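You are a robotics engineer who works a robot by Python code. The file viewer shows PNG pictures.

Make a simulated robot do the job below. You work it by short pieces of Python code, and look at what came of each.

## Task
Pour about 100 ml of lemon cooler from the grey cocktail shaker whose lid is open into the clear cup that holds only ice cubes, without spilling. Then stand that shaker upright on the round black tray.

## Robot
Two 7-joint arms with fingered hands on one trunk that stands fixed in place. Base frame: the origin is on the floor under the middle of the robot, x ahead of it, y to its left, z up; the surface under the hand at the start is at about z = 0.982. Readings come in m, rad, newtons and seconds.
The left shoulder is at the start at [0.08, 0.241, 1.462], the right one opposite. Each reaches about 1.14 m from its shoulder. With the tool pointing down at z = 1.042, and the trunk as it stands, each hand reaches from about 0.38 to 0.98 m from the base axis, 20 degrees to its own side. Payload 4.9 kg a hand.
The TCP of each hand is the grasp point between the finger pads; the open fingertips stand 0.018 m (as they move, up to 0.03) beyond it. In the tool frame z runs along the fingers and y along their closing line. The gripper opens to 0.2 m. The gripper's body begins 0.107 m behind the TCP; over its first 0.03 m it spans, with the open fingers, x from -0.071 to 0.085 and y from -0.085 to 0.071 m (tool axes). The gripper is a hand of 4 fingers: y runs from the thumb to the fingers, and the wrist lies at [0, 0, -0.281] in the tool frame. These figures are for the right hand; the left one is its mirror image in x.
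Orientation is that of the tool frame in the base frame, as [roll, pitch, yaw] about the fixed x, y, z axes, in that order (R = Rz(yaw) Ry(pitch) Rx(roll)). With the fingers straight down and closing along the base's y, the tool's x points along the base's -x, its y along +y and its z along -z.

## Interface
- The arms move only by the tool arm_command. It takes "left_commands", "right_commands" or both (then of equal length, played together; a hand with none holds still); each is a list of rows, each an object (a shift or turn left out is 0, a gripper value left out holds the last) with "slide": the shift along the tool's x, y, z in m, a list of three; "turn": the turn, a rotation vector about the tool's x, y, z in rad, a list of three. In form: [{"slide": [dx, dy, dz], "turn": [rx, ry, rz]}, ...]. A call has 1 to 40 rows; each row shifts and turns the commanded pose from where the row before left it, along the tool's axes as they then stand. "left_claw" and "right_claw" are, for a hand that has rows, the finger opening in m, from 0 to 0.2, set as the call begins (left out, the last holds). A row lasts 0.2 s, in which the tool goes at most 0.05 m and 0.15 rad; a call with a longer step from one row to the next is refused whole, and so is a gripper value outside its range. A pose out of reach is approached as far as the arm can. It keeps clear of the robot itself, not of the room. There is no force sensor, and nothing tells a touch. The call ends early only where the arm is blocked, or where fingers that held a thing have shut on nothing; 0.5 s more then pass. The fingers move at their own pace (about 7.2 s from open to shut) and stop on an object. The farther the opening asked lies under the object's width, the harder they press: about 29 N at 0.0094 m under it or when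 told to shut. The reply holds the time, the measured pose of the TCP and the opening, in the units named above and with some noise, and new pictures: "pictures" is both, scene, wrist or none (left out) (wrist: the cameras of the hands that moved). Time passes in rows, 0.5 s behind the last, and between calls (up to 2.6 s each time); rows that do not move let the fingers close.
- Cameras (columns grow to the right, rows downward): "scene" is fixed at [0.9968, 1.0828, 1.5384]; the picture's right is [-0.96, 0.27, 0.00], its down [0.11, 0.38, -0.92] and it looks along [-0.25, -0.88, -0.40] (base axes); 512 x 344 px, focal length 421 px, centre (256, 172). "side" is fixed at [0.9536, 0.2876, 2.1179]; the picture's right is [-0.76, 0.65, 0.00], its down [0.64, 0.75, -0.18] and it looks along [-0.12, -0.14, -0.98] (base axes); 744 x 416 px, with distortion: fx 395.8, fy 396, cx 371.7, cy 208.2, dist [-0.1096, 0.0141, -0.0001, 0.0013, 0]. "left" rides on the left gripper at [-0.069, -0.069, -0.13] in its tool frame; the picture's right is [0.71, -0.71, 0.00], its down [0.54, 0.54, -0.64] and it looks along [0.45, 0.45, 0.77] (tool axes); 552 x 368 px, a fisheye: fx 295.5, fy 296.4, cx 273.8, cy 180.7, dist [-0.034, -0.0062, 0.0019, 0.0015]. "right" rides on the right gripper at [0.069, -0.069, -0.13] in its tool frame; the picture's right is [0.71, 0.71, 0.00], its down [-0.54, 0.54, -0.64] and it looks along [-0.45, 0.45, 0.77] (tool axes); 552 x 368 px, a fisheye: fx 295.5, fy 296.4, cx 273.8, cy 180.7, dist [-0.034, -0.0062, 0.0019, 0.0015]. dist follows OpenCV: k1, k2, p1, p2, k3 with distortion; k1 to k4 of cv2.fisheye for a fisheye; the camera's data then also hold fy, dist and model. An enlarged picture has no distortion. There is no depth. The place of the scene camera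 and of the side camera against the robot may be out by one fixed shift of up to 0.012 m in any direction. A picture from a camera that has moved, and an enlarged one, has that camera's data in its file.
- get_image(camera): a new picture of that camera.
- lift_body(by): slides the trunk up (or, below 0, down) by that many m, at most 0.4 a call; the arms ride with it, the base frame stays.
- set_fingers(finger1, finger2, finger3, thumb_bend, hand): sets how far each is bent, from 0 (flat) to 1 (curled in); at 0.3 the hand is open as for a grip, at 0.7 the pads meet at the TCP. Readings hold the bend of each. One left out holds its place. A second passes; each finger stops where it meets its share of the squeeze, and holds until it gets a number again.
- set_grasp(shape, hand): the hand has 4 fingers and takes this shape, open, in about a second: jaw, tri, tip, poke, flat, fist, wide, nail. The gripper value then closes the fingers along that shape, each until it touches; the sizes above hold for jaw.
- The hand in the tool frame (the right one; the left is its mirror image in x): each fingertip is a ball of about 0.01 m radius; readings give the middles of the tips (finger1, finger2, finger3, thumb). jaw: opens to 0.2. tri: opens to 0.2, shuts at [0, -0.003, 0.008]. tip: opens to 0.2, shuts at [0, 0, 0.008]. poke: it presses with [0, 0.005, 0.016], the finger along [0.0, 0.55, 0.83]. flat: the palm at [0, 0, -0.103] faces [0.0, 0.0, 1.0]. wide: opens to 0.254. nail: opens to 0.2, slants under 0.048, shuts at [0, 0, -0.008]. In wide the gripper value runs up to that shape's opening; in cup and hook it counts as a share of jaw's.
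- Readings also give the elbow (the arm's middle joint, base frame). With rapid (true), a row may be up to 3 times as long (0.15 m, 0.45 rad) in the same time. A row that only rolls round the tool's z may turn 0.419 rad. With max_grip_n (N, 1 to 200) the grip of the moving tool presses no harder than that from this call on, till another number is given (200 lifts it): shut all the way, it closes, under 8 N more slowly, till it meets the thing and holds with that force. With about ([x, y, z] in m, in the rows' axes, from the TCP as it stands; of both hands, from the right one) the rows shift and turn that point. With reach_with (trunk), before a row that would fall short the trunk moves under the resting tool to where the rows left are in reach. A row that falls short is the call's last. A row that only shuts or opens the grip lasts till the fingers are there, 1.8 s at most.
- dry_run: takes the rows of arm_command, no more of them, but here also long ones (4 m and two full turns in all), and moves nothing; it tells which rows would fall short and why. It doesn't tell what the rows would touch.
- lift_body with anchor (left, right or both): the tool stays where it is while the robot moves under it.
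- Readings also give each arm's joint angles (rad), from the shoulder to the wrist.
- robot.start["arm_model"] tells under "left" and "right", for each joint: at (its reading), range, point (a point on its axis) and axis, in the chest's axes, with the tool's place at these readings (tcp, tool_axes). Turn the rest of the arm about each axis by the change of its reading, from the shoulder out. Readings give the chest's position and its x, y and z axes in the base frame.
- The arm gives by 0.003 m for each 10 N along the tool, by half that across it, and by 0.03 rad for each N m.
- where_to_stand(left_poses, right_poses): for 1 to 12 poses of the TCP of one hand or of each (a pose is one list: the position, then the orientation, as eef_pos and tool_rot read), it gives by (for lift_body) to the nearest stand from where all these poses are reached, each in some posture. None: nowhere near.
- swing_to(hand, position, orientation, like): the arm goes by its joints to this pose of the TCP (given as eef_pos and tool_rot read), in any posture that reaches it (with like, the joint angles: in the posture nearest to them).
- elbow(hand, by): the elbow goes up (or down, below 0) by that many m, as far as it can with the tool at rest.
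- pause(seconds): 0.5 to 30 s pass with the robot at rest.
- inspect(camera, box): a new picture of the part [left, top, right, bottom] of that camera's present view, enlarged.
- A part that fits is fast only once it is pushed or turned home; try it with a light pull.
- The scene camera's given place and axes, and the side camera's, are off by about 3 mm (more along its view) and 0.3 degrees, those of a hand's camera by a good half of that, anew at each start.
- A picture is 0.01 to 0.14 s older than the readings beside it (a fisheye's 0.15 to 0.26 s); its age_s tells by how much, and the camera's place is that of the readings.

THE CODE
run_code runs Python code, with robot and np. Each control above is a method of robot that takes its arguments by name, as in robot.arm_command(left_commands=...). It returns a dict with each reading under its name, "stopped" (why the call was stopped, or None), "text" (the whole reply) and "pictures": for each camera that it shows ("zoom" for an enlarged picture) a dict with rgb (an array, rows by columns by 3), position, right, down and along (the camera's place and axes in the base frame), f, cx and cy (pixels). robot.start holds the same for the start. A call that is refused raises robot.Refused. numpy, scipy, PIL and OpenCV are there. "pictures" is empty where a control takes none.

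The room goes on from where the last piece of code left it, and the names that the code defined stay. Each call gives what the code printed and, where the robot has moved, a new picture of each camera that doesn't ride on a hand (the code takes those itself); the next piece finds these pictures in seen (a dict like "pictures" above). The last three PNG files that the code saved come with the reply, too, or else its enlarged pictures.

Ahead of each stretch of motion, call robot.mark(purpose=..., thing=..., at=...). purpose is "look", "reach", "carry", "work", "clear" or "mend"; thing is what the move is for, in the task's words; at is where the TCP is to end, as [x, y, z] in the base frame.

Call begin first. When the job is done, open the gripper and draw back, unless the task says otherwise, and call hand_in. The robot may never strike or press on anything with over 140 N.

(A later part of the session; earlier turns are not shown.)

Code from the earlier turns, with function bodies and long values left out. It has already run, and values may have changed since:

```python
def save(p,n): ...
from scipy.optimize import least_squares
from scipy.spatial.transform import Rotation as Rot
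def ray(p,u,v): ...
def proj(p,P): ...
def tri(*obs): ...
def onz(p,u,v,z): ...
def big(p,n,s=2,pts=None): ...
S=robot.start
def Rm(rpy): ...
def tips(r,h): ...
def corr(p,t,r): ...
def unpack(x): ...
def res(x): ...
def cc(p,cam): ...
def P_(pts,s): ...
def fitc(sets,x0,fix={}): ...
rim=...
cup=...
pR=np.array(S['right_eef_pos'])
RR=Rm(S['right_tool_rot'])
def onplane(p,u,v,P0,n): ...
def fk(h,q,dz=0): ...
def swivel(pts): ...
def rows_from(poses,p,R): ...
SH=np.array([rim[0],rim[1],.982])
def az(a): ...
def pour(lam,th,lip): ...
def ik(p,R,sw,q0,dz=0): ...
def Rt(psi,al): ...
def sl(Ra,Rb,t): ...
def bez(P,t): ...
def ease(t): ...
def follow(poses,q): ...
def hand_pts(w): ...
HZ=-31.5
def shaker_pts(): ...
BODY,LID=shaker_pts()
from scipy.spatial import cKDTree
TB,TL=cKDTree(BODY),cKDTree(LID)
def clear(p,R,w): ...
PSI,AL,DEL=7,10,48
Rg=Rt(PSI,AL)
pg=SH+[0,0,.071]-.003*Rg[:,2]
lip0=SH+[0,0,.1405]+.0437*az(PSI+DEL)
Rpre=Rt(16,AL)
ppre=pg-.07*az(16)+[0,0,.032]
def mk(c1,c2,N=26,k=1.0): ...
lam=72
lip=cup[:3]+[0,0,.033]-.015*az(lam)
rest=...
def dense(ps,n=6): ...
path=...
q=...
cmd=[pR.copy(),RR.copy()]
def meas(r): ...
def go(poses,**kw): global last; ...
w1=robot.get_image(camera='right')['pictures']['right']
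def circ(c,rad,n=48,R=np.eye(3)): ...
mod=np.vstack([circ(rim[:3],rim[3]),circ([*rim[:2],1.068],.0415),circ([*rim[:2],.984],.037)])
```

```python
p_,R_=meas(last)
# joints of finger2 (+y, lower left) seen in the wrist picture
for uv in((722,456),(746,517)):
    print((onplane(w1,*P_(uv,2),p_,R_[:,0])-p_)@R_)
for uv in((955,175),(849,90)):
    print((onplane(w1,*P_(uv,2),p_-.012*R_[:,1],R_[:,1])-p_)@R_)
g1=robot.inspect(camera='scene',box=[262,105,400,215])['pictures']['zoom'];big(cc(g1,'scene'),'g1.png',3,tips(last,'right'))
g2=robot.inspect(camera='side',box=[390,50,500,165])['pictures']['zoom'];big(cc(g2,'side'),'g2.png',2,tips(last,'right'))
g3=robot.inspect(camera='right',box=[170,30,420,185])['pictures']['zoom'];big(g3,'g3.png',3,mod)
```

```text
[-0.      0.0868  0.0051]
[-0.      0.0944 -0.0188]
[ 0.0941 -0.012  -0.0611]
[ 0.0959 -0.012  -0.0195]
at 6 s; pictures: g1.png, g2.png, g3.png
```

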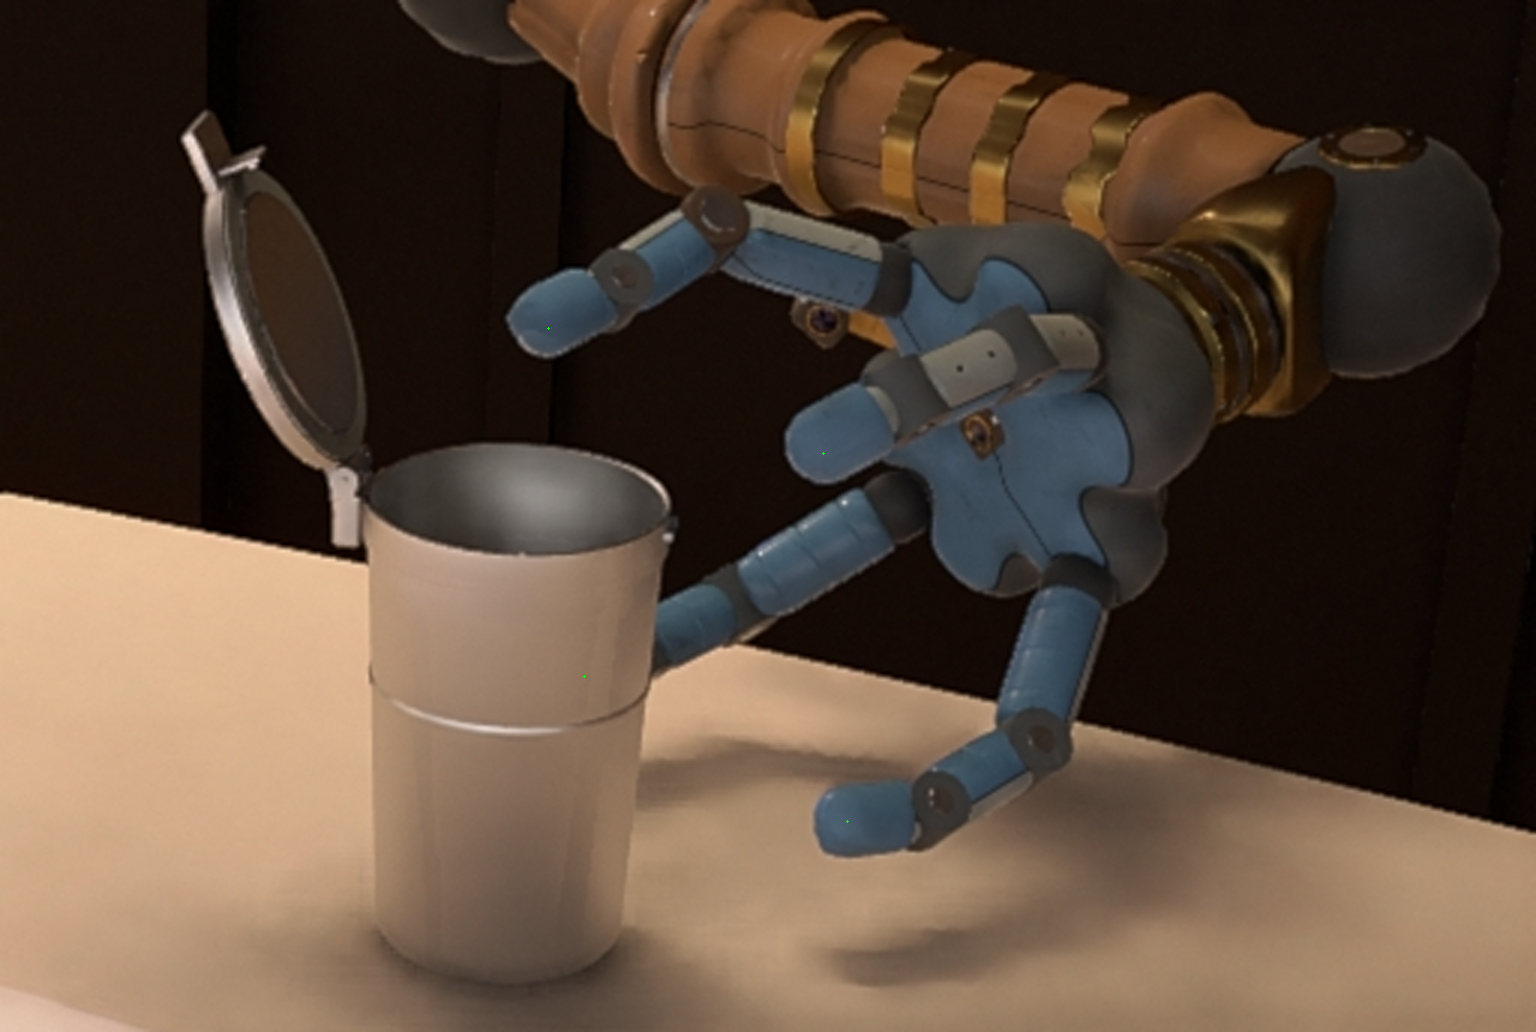

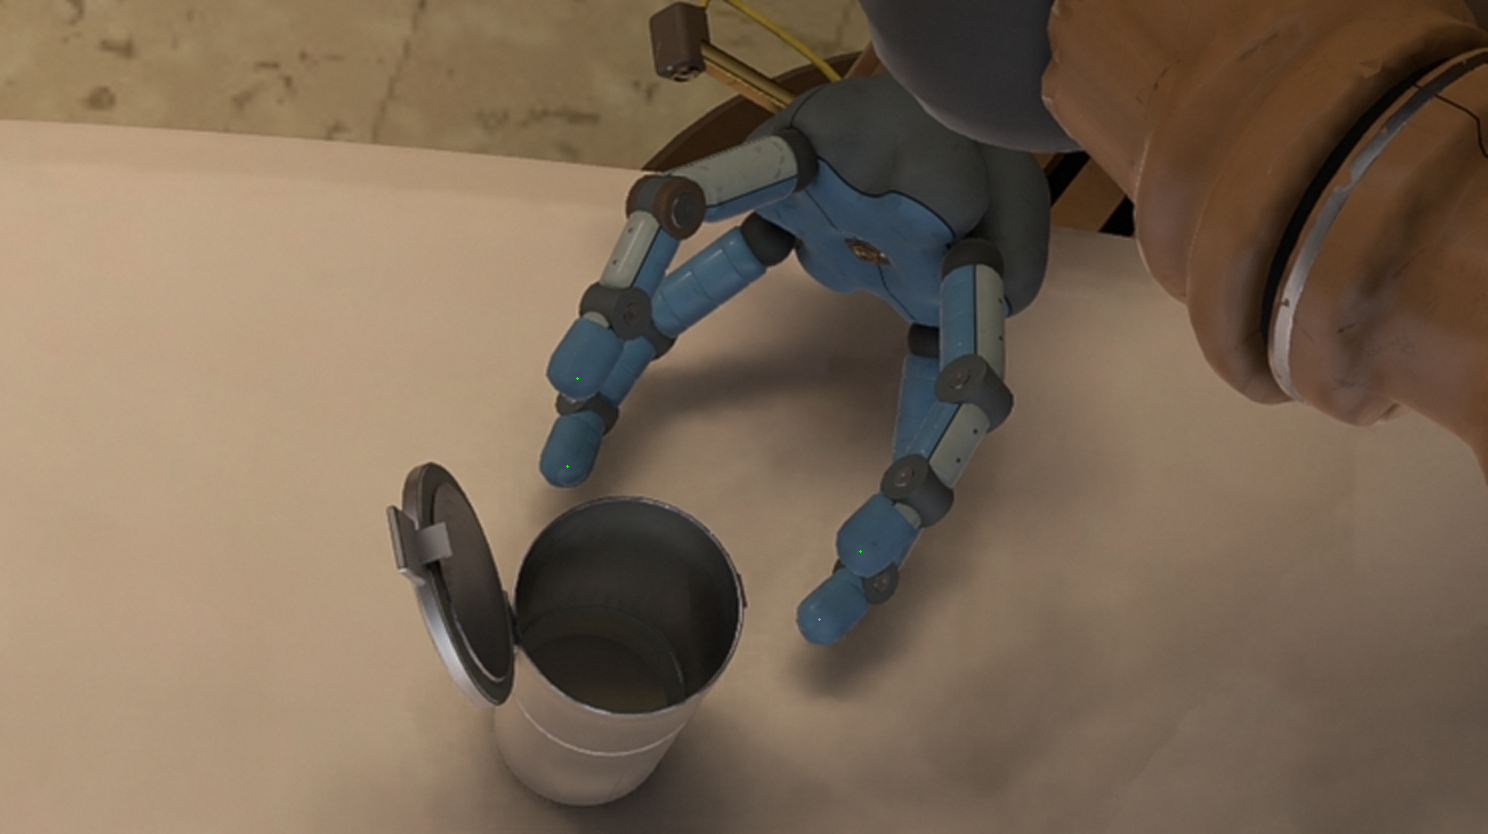

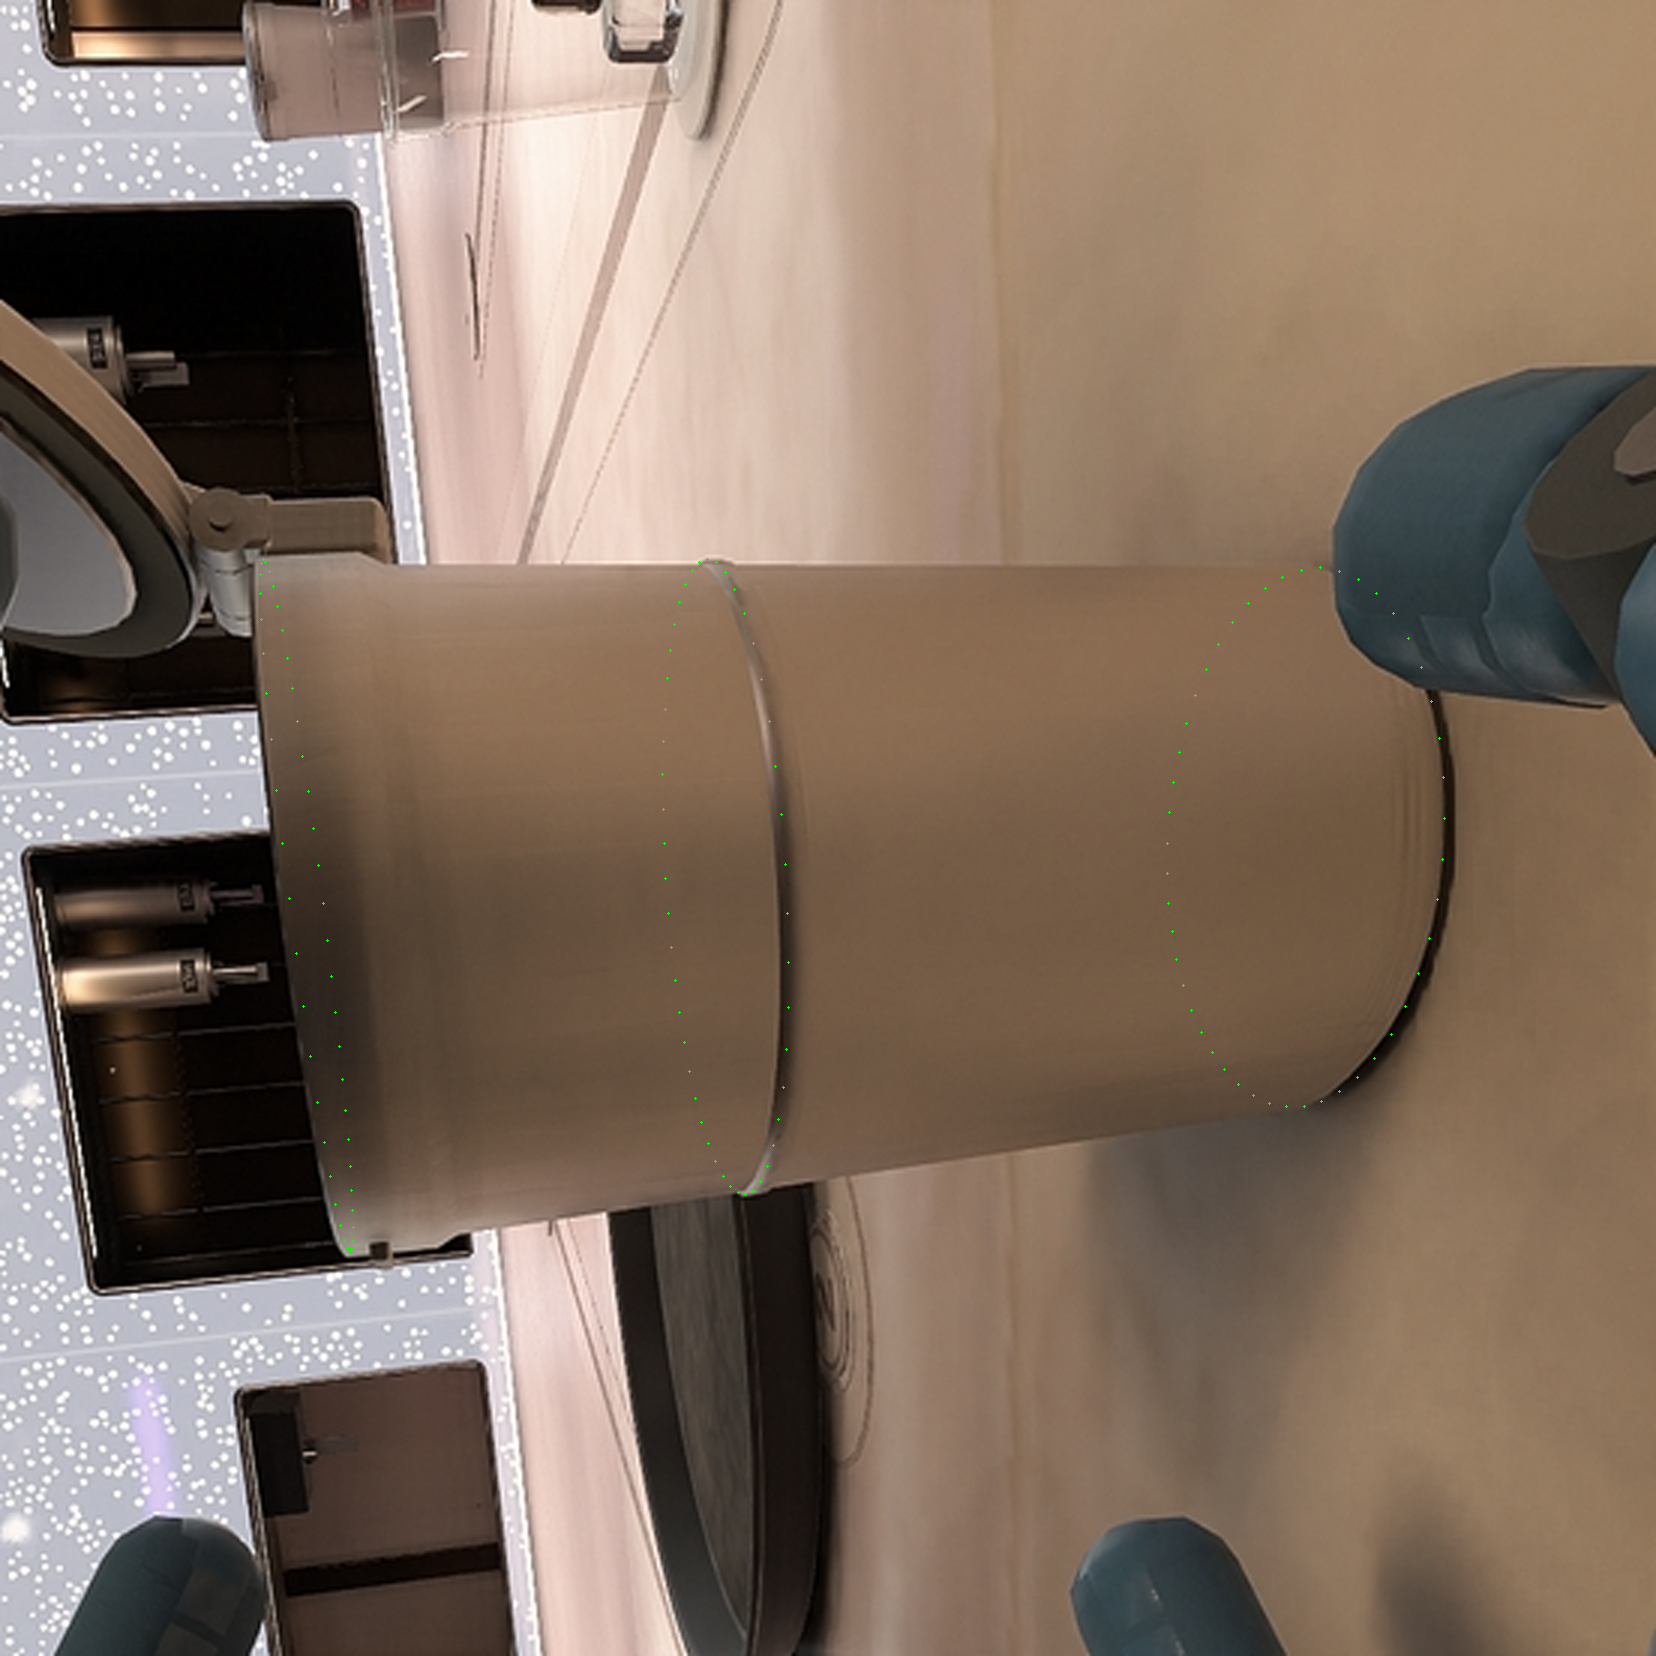

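```python
def finger(r):
    def J(x):
        a=[x[0],x[0]-x[1],x[0]-1.58*x[1]];P=[np.array([.057,-.1076])]
        for L,b in zip((.060,.0418,.028),a):P.append(P[-1]+L*np.array([np.sin(b),np.cos(b)]))
        return np.array(P)
    return J(least_squares(lambda x:J(x)[-1]-[r,.008],[.6,.6]).x)
print(finger(.0875),finger(.073),finger(.067))
def hand_pts(w):
    J=finger(w/2+.01)
    rz=np.vstack([np.linspace(J[i],J[i+1],6) for i in range(3)])
    P=[[r*np.cos(t),r*np.sin(t),z,.0115] for t in np.arange(4)*np.pi/2 for r,z in rz]
    P+=[[.055*np.cos(t),.055*np.sin(t),z,.015] for t in np.arange(16)*np.pi/8 for z in(-.12,-.15)]
    P+=[[.069,-.069,-.13,.018],[0,0,-.2,.04],[0,0,-.281,.05]]
    return np.array(P)
AL=12;PSI=7
Rg=Rt(PSI,AL);pg=SH+[0,0,.0735]-.005*az(PSI)
p0,R0=meas(last)
pm=pg+[0,0,.008]
app=[(bez([p0,p0+.02*az(16)+[0,0,-.018],pm-.03*az(PSI),pm],ease(t)),sl(R0,Rg,ease(t))) for t in np.arange(1,11)/10]
for p,R in app:print(p,clear(p,R,.155))
print(clear(pg,Rg,.134),clear(pg,Rg,.128),clear(pg,Rg,.114))
g4=robot.inspect(camera='right',box=[170,0,290,60])['pictures']['zoom'];save(g4,'g4.png')
```

```text
[[ 0.057  -0.1076]
 [ 0.0941 -0.0604]
 [ 0.0961 -0.0187]
 [ 0.0875  0.008 ]] [[ 0.057  -0.1076]
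 [ 0.0908 -0.0581]
 [ 0.0866 -0.0165]
 [ 0.073   0.008 ]] [[ 0.057  -0.1076]
 [ 0.0889 -0.0568]
 [ 0.0822 -0.0155]
 [ 0.067   0.008 ]]
[0.5164 0.0856 1.0852] [0.0333 0.0522 0.028 ]
[0.5208 0.087  1.0815] [0.0284 0.049  0.0244]
[0.5273 0.0893 1.0768] [0.0221 0.0442 0.0198]
[0.5354 0.0923 1.0721] [0.0158 0.0386 0.0153]
[0.5446 0.0957 1.0684] [0.0109 0.0321 0.0117]
[0.5546 0.0989 1.0658] [0.0077 0.0253 0.0093]
[0.5645 0.1016 1.0643] [0.0065 0.0189 0.008 ]
[0.5734 0.1035 1.0637] [0.007  0.0141 0.0075]
[0.5799 0.1045 1.0635] [0.008  0.0114 0.0074]
[0.5823 0.1049 1.0635] [0.0086 0.0107 0.0074]
[0.0018 0.0125 0.0037] [-0.      0.0122  0.0051] [-0.0049  0.013   0.0083]
at 6 s; pictures: g4.png
```

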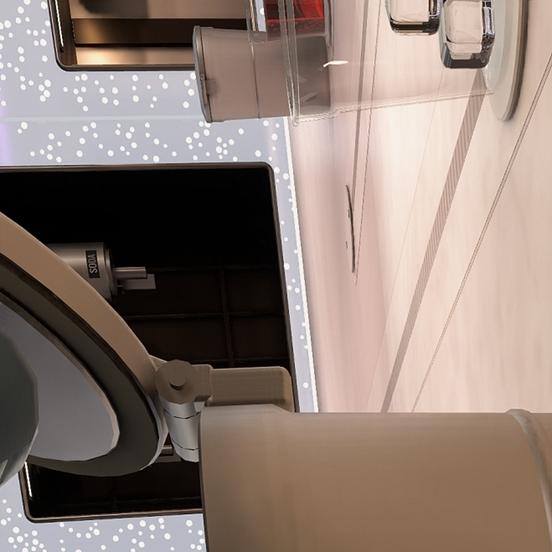

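```python
cmd=[p0.copy(),R0.copy()]
r=go(app,right_claw=0.156)
print(tips(r,'right')-SH)
w2=robot.get_image(camera='right')['pictures']['right'];big(w2,'w2.png',2,mod)
g1=robot.inspect(camera='scene',box=[262,115,380,220])['pictures']['zoom'];big(cc(g1,'scene'),'g1.png',2,tips(last,'right'))
g2=robot.inspect(camera='side',box=[390,75,490,170])['pictures']['zoom'];big(cc(g2,'side'),'g2.png',2,tips(last,'right'))
```

```text
stopped None t 8.5 pos [0.581  0.1052 1.0638] err mm [-1.3  0.3  0.3] rot err deg [ 0.07 -0.04  0.12]
clock: 8.5
right_eef_pos: [0.581, 0.1052, 1.0638]
right_tool_rot: [-1.862, 0.765, -1.651]
right_grip_width: 0.151
right_shape: jaw
right_bend: [0.39, 0.39, 0.39, 0.4]
right_fingertips: [[0.0872, -0.0002, 0.0084], [-0.0001, 0.0871, 0.008], [-0.0875, 0.0008, 0.0083], [0.0001, -0.0875, 0.0084]]
right_joint angles: [0.414, 0.834, -2.054, 2.068, -0.651, -1.712, -0.773]
right_elbow: [0.385, -0.3363, 1.1481]
right joints allow a turn about the tool's z of: [4.363, -3.316]
trunk travel left (down, up): [-0.48, 0.36]
chest position: [0.0054, 0.0014, 1.4614]
chest axes: [[1.0, 0.0, -0.0044], [0.0, 1.0, -0.0006], [0.0044, 0.0006, 1.0]]
[[-0.0031 -0.0621  0.0198]
 [-0.0188  0.0604  0.02  ]
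 [ 0.0066  0.0642  0.1401]
 [ 0.0222 -0.0592  0.1405]]
at 9 s; pictures: scene, side, w2.png, g1.png, g2.png
```

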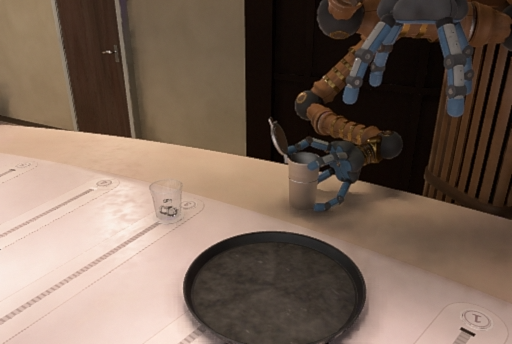

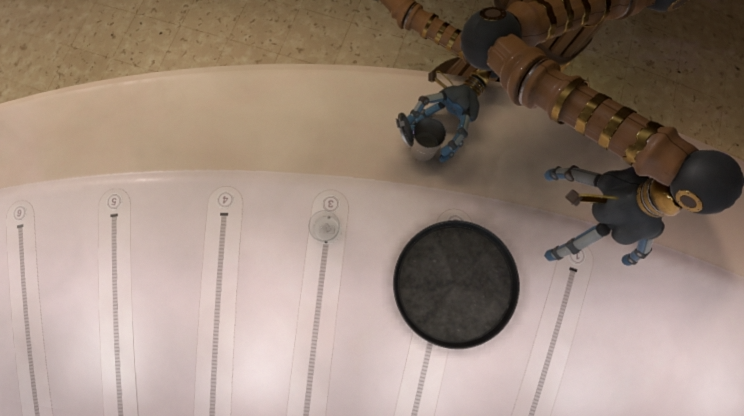

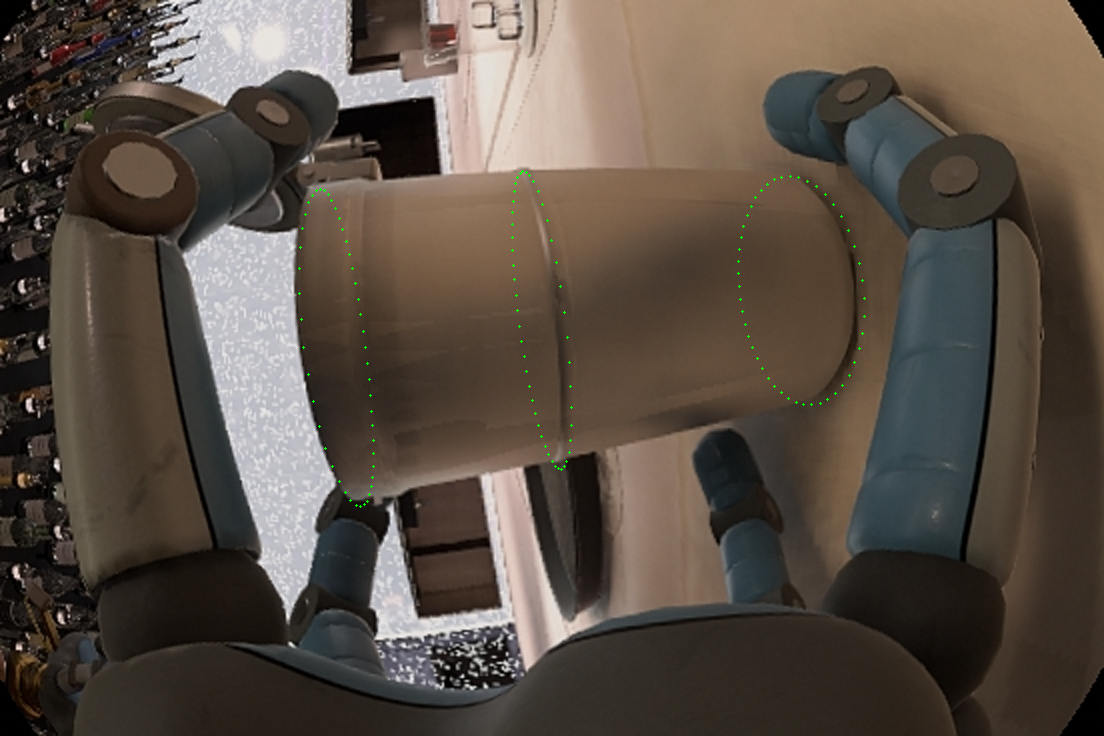

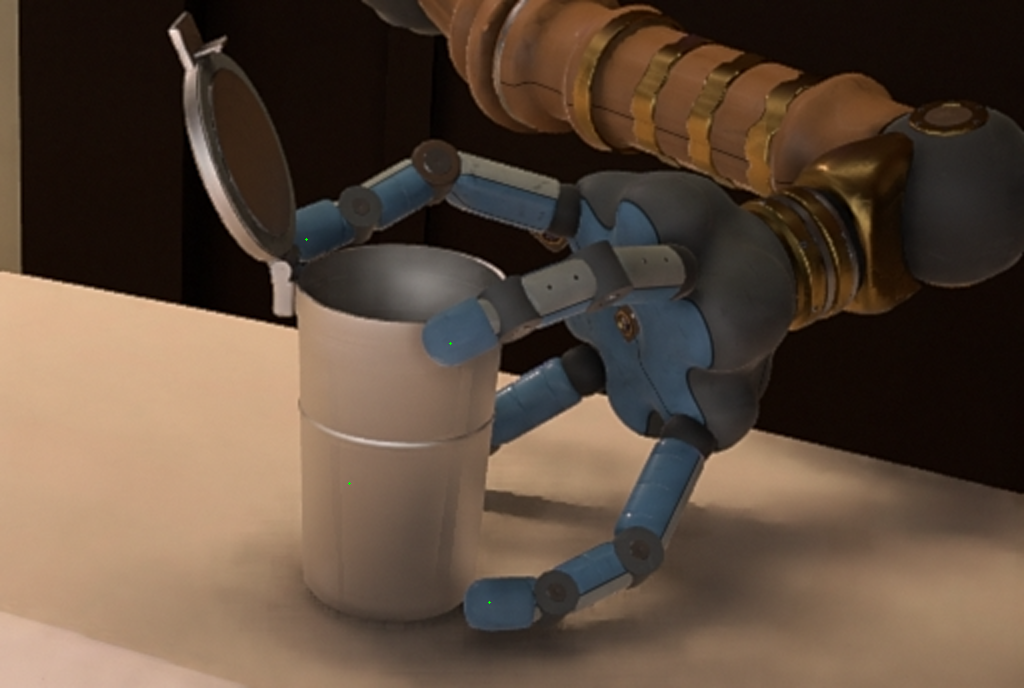

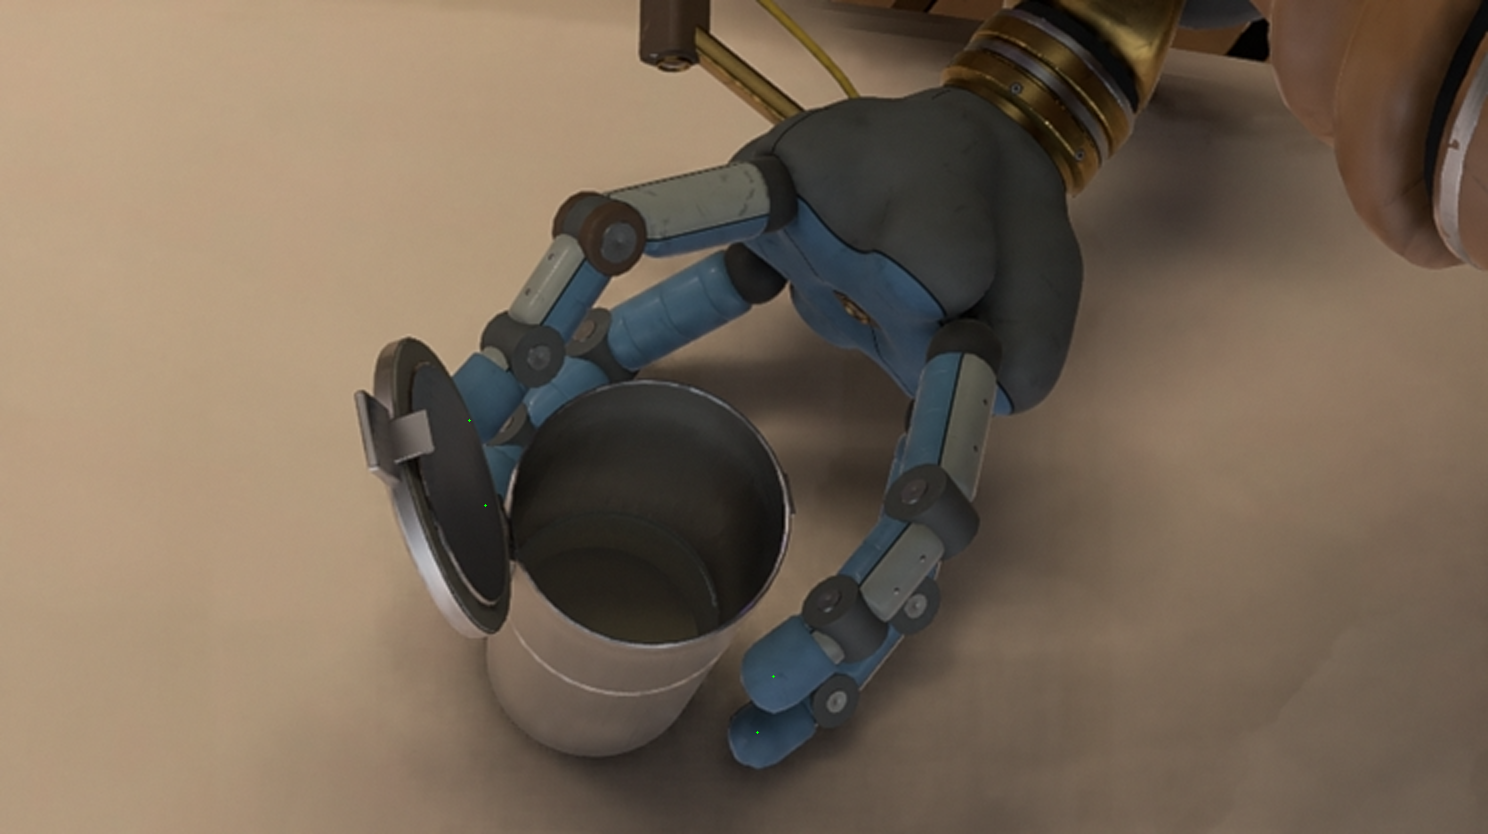

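```python
a=cmd[0].copy();dl=.004*az(PSI)+[0,0,-.009]
r=go([(a+dl*t,Rg) for t in(.3,.7,1,1,1,1,1,1,1)],right_claw=0.0,max_grip_n=20)
print(tips(r,'right')-SH)
w3=robot.get_image(camera='right')['pictures']['right'];big(w3,'w2.png',2,mod)
g1=robot.inspect(camera='scene',box=[262,115,380,220])['pictures']['zoom'];big(cc(g1,'scene'),'g1.png',2,np.vstack([mod,tips(last,'right')]))
g2=robot.inspect(camera='side',box=[390,75,490,170])['pictures']['zoom'];big(cc(g2,'side'),'g2.png',2,np.vstack([mod,tips(last,'right')]))
```

```text
stopped None t 10.8 pos [0.5856 0.1069 1.0553] err mm [-0.7  1.6  0.8] rot err deg [0.08 0.13 0.28]
clock: 10.8
right_eef_pos: [0.5856, 0.1069, 1.0553]
right_tool_rot: [-1.866, 0.765, -1.651]
right_grip_width: 0.0975
right_shape: jaw
right_bend: [0.52, 0.52, 0.52, 0.5]
right_fingertips: [[0.0563, -0.0072, 0.0053], [-0.0061, 0.0563, 0.0067], [-0.0543, 0.0051, 0.0056], [0.0, -0.0555, 0.0064]]
right_joint angles: [0.415, 0.831, -2.058, 2.046, -0.653, -1.695, -0.757]
right_elbow: [0.3833, -0.3357, 1.1439]
right joints allow a turn about the tool's z of: [4.189, -3.316]
trunk travel left (down, up): [-0.48, 0.36]
chest position: [0.0056, 0.0014, 1.4613]
chest axes: [[1.0, 0.0, -0.0046], [0.0, 1.0, -0.0006], [0.0046, 0.0006, 1.0]]
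[[ 0.0019 -0.0433  0.0382]
 [-0.0082  0.0451  0.0373]
 [ 0.0057  0.0447  0.1062]
 [ 0.0176 -0.0357  0.1103]]
at 11 s; pictures: scene, side, w2.png, g1.png, g2.png
```

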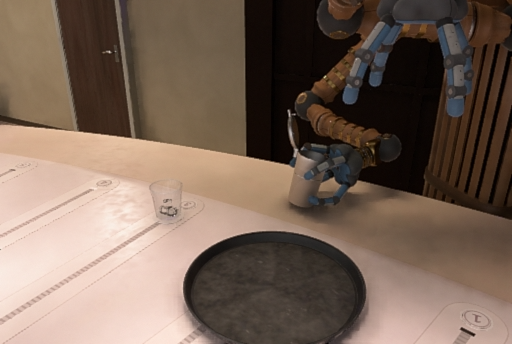

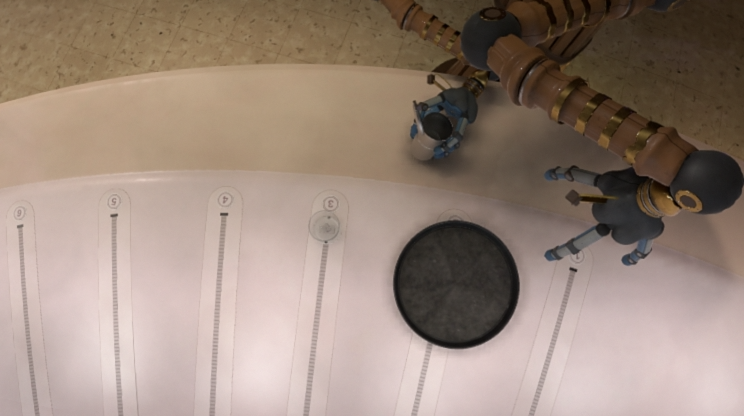

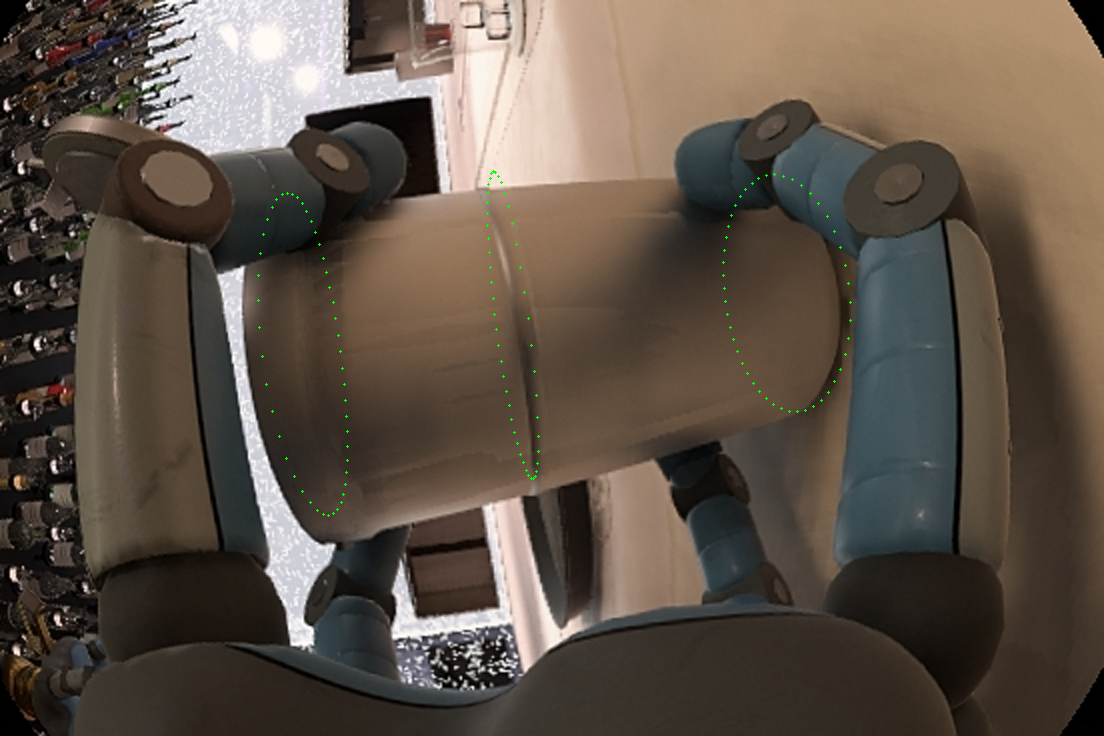

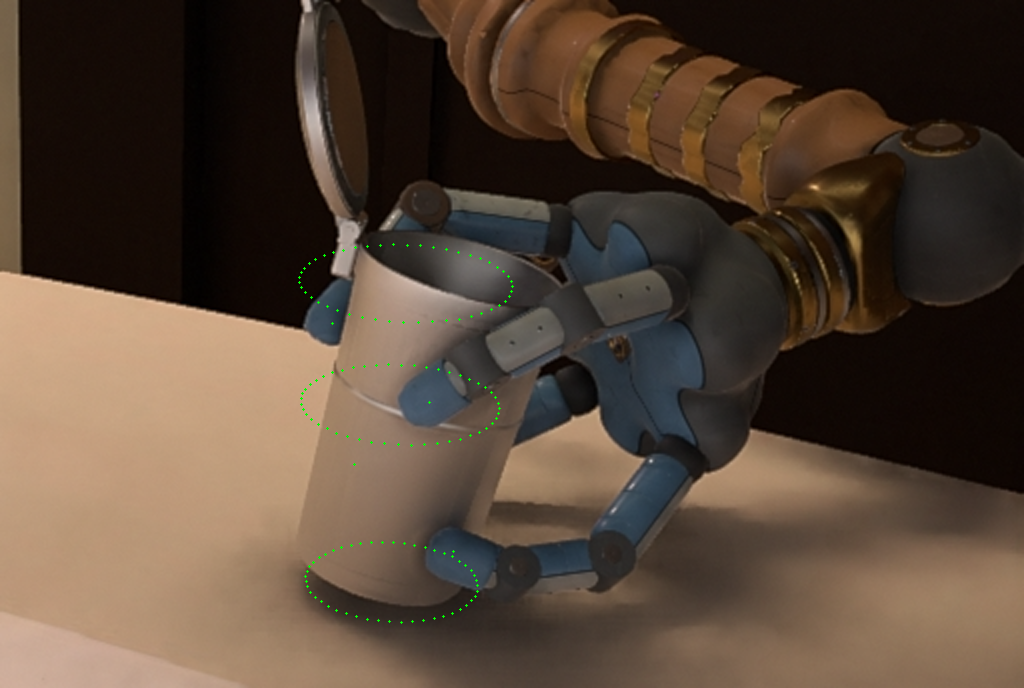

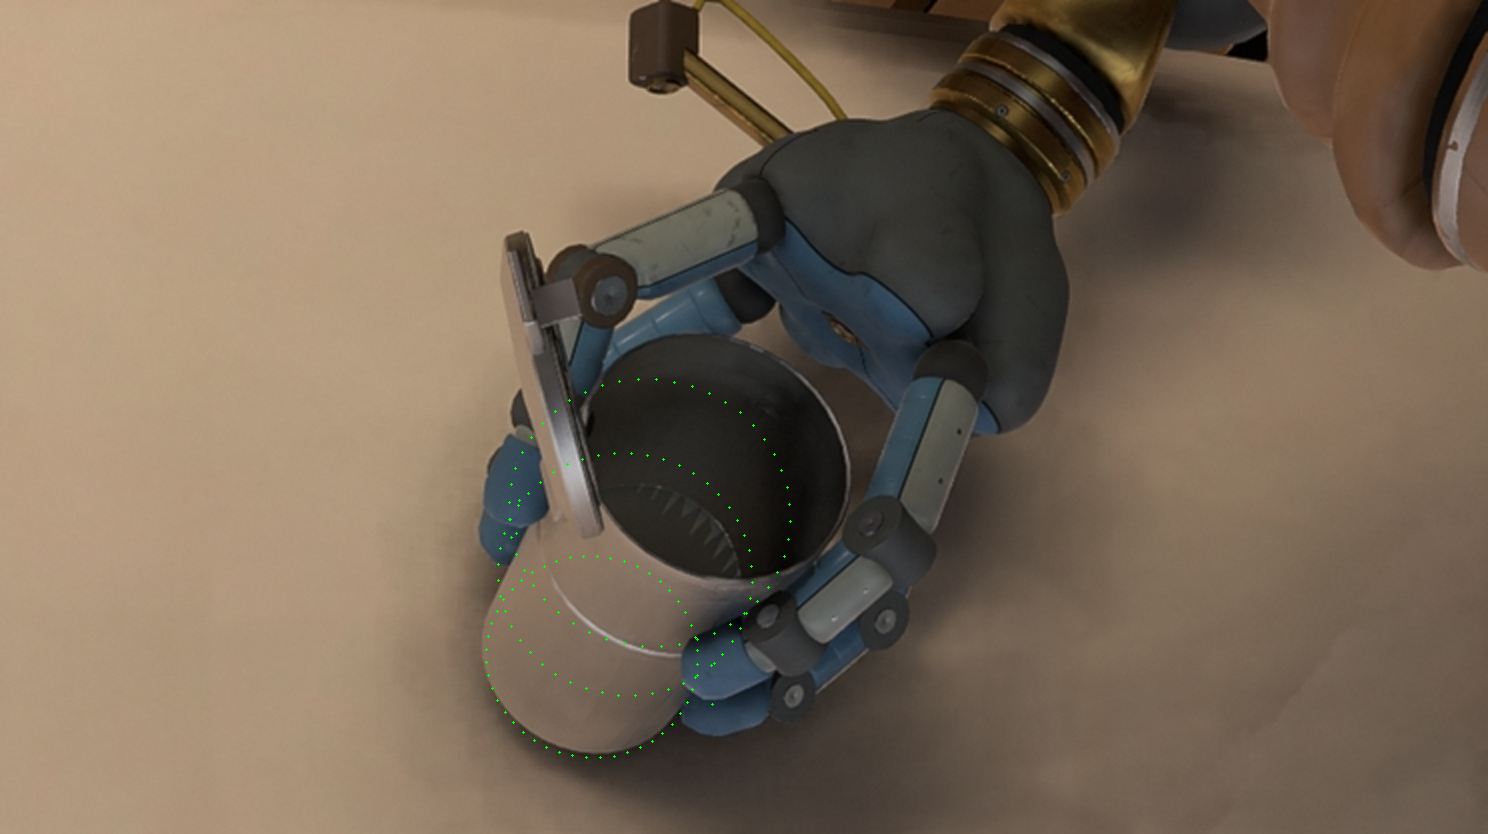

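```python
x=robot.get_image(camera='right');print(x['text'])
w3=x['pictures']['right'];big(w3,'w2.png',2,mod)
g1=robot.inspect(camera='scene',box=[262,105,380,220])['pictures']['zoom'];big(cc(g1,'scene'),'g1.png',3)
g2=robot.inspect(camera='side',box=[390,75,490,170])['pictures']['zoom'];big(cc(g2,'side'),'g2.png',2)
```

```text
taken
at 11 s; pictures: w2.png, g1.png, g2.png
```

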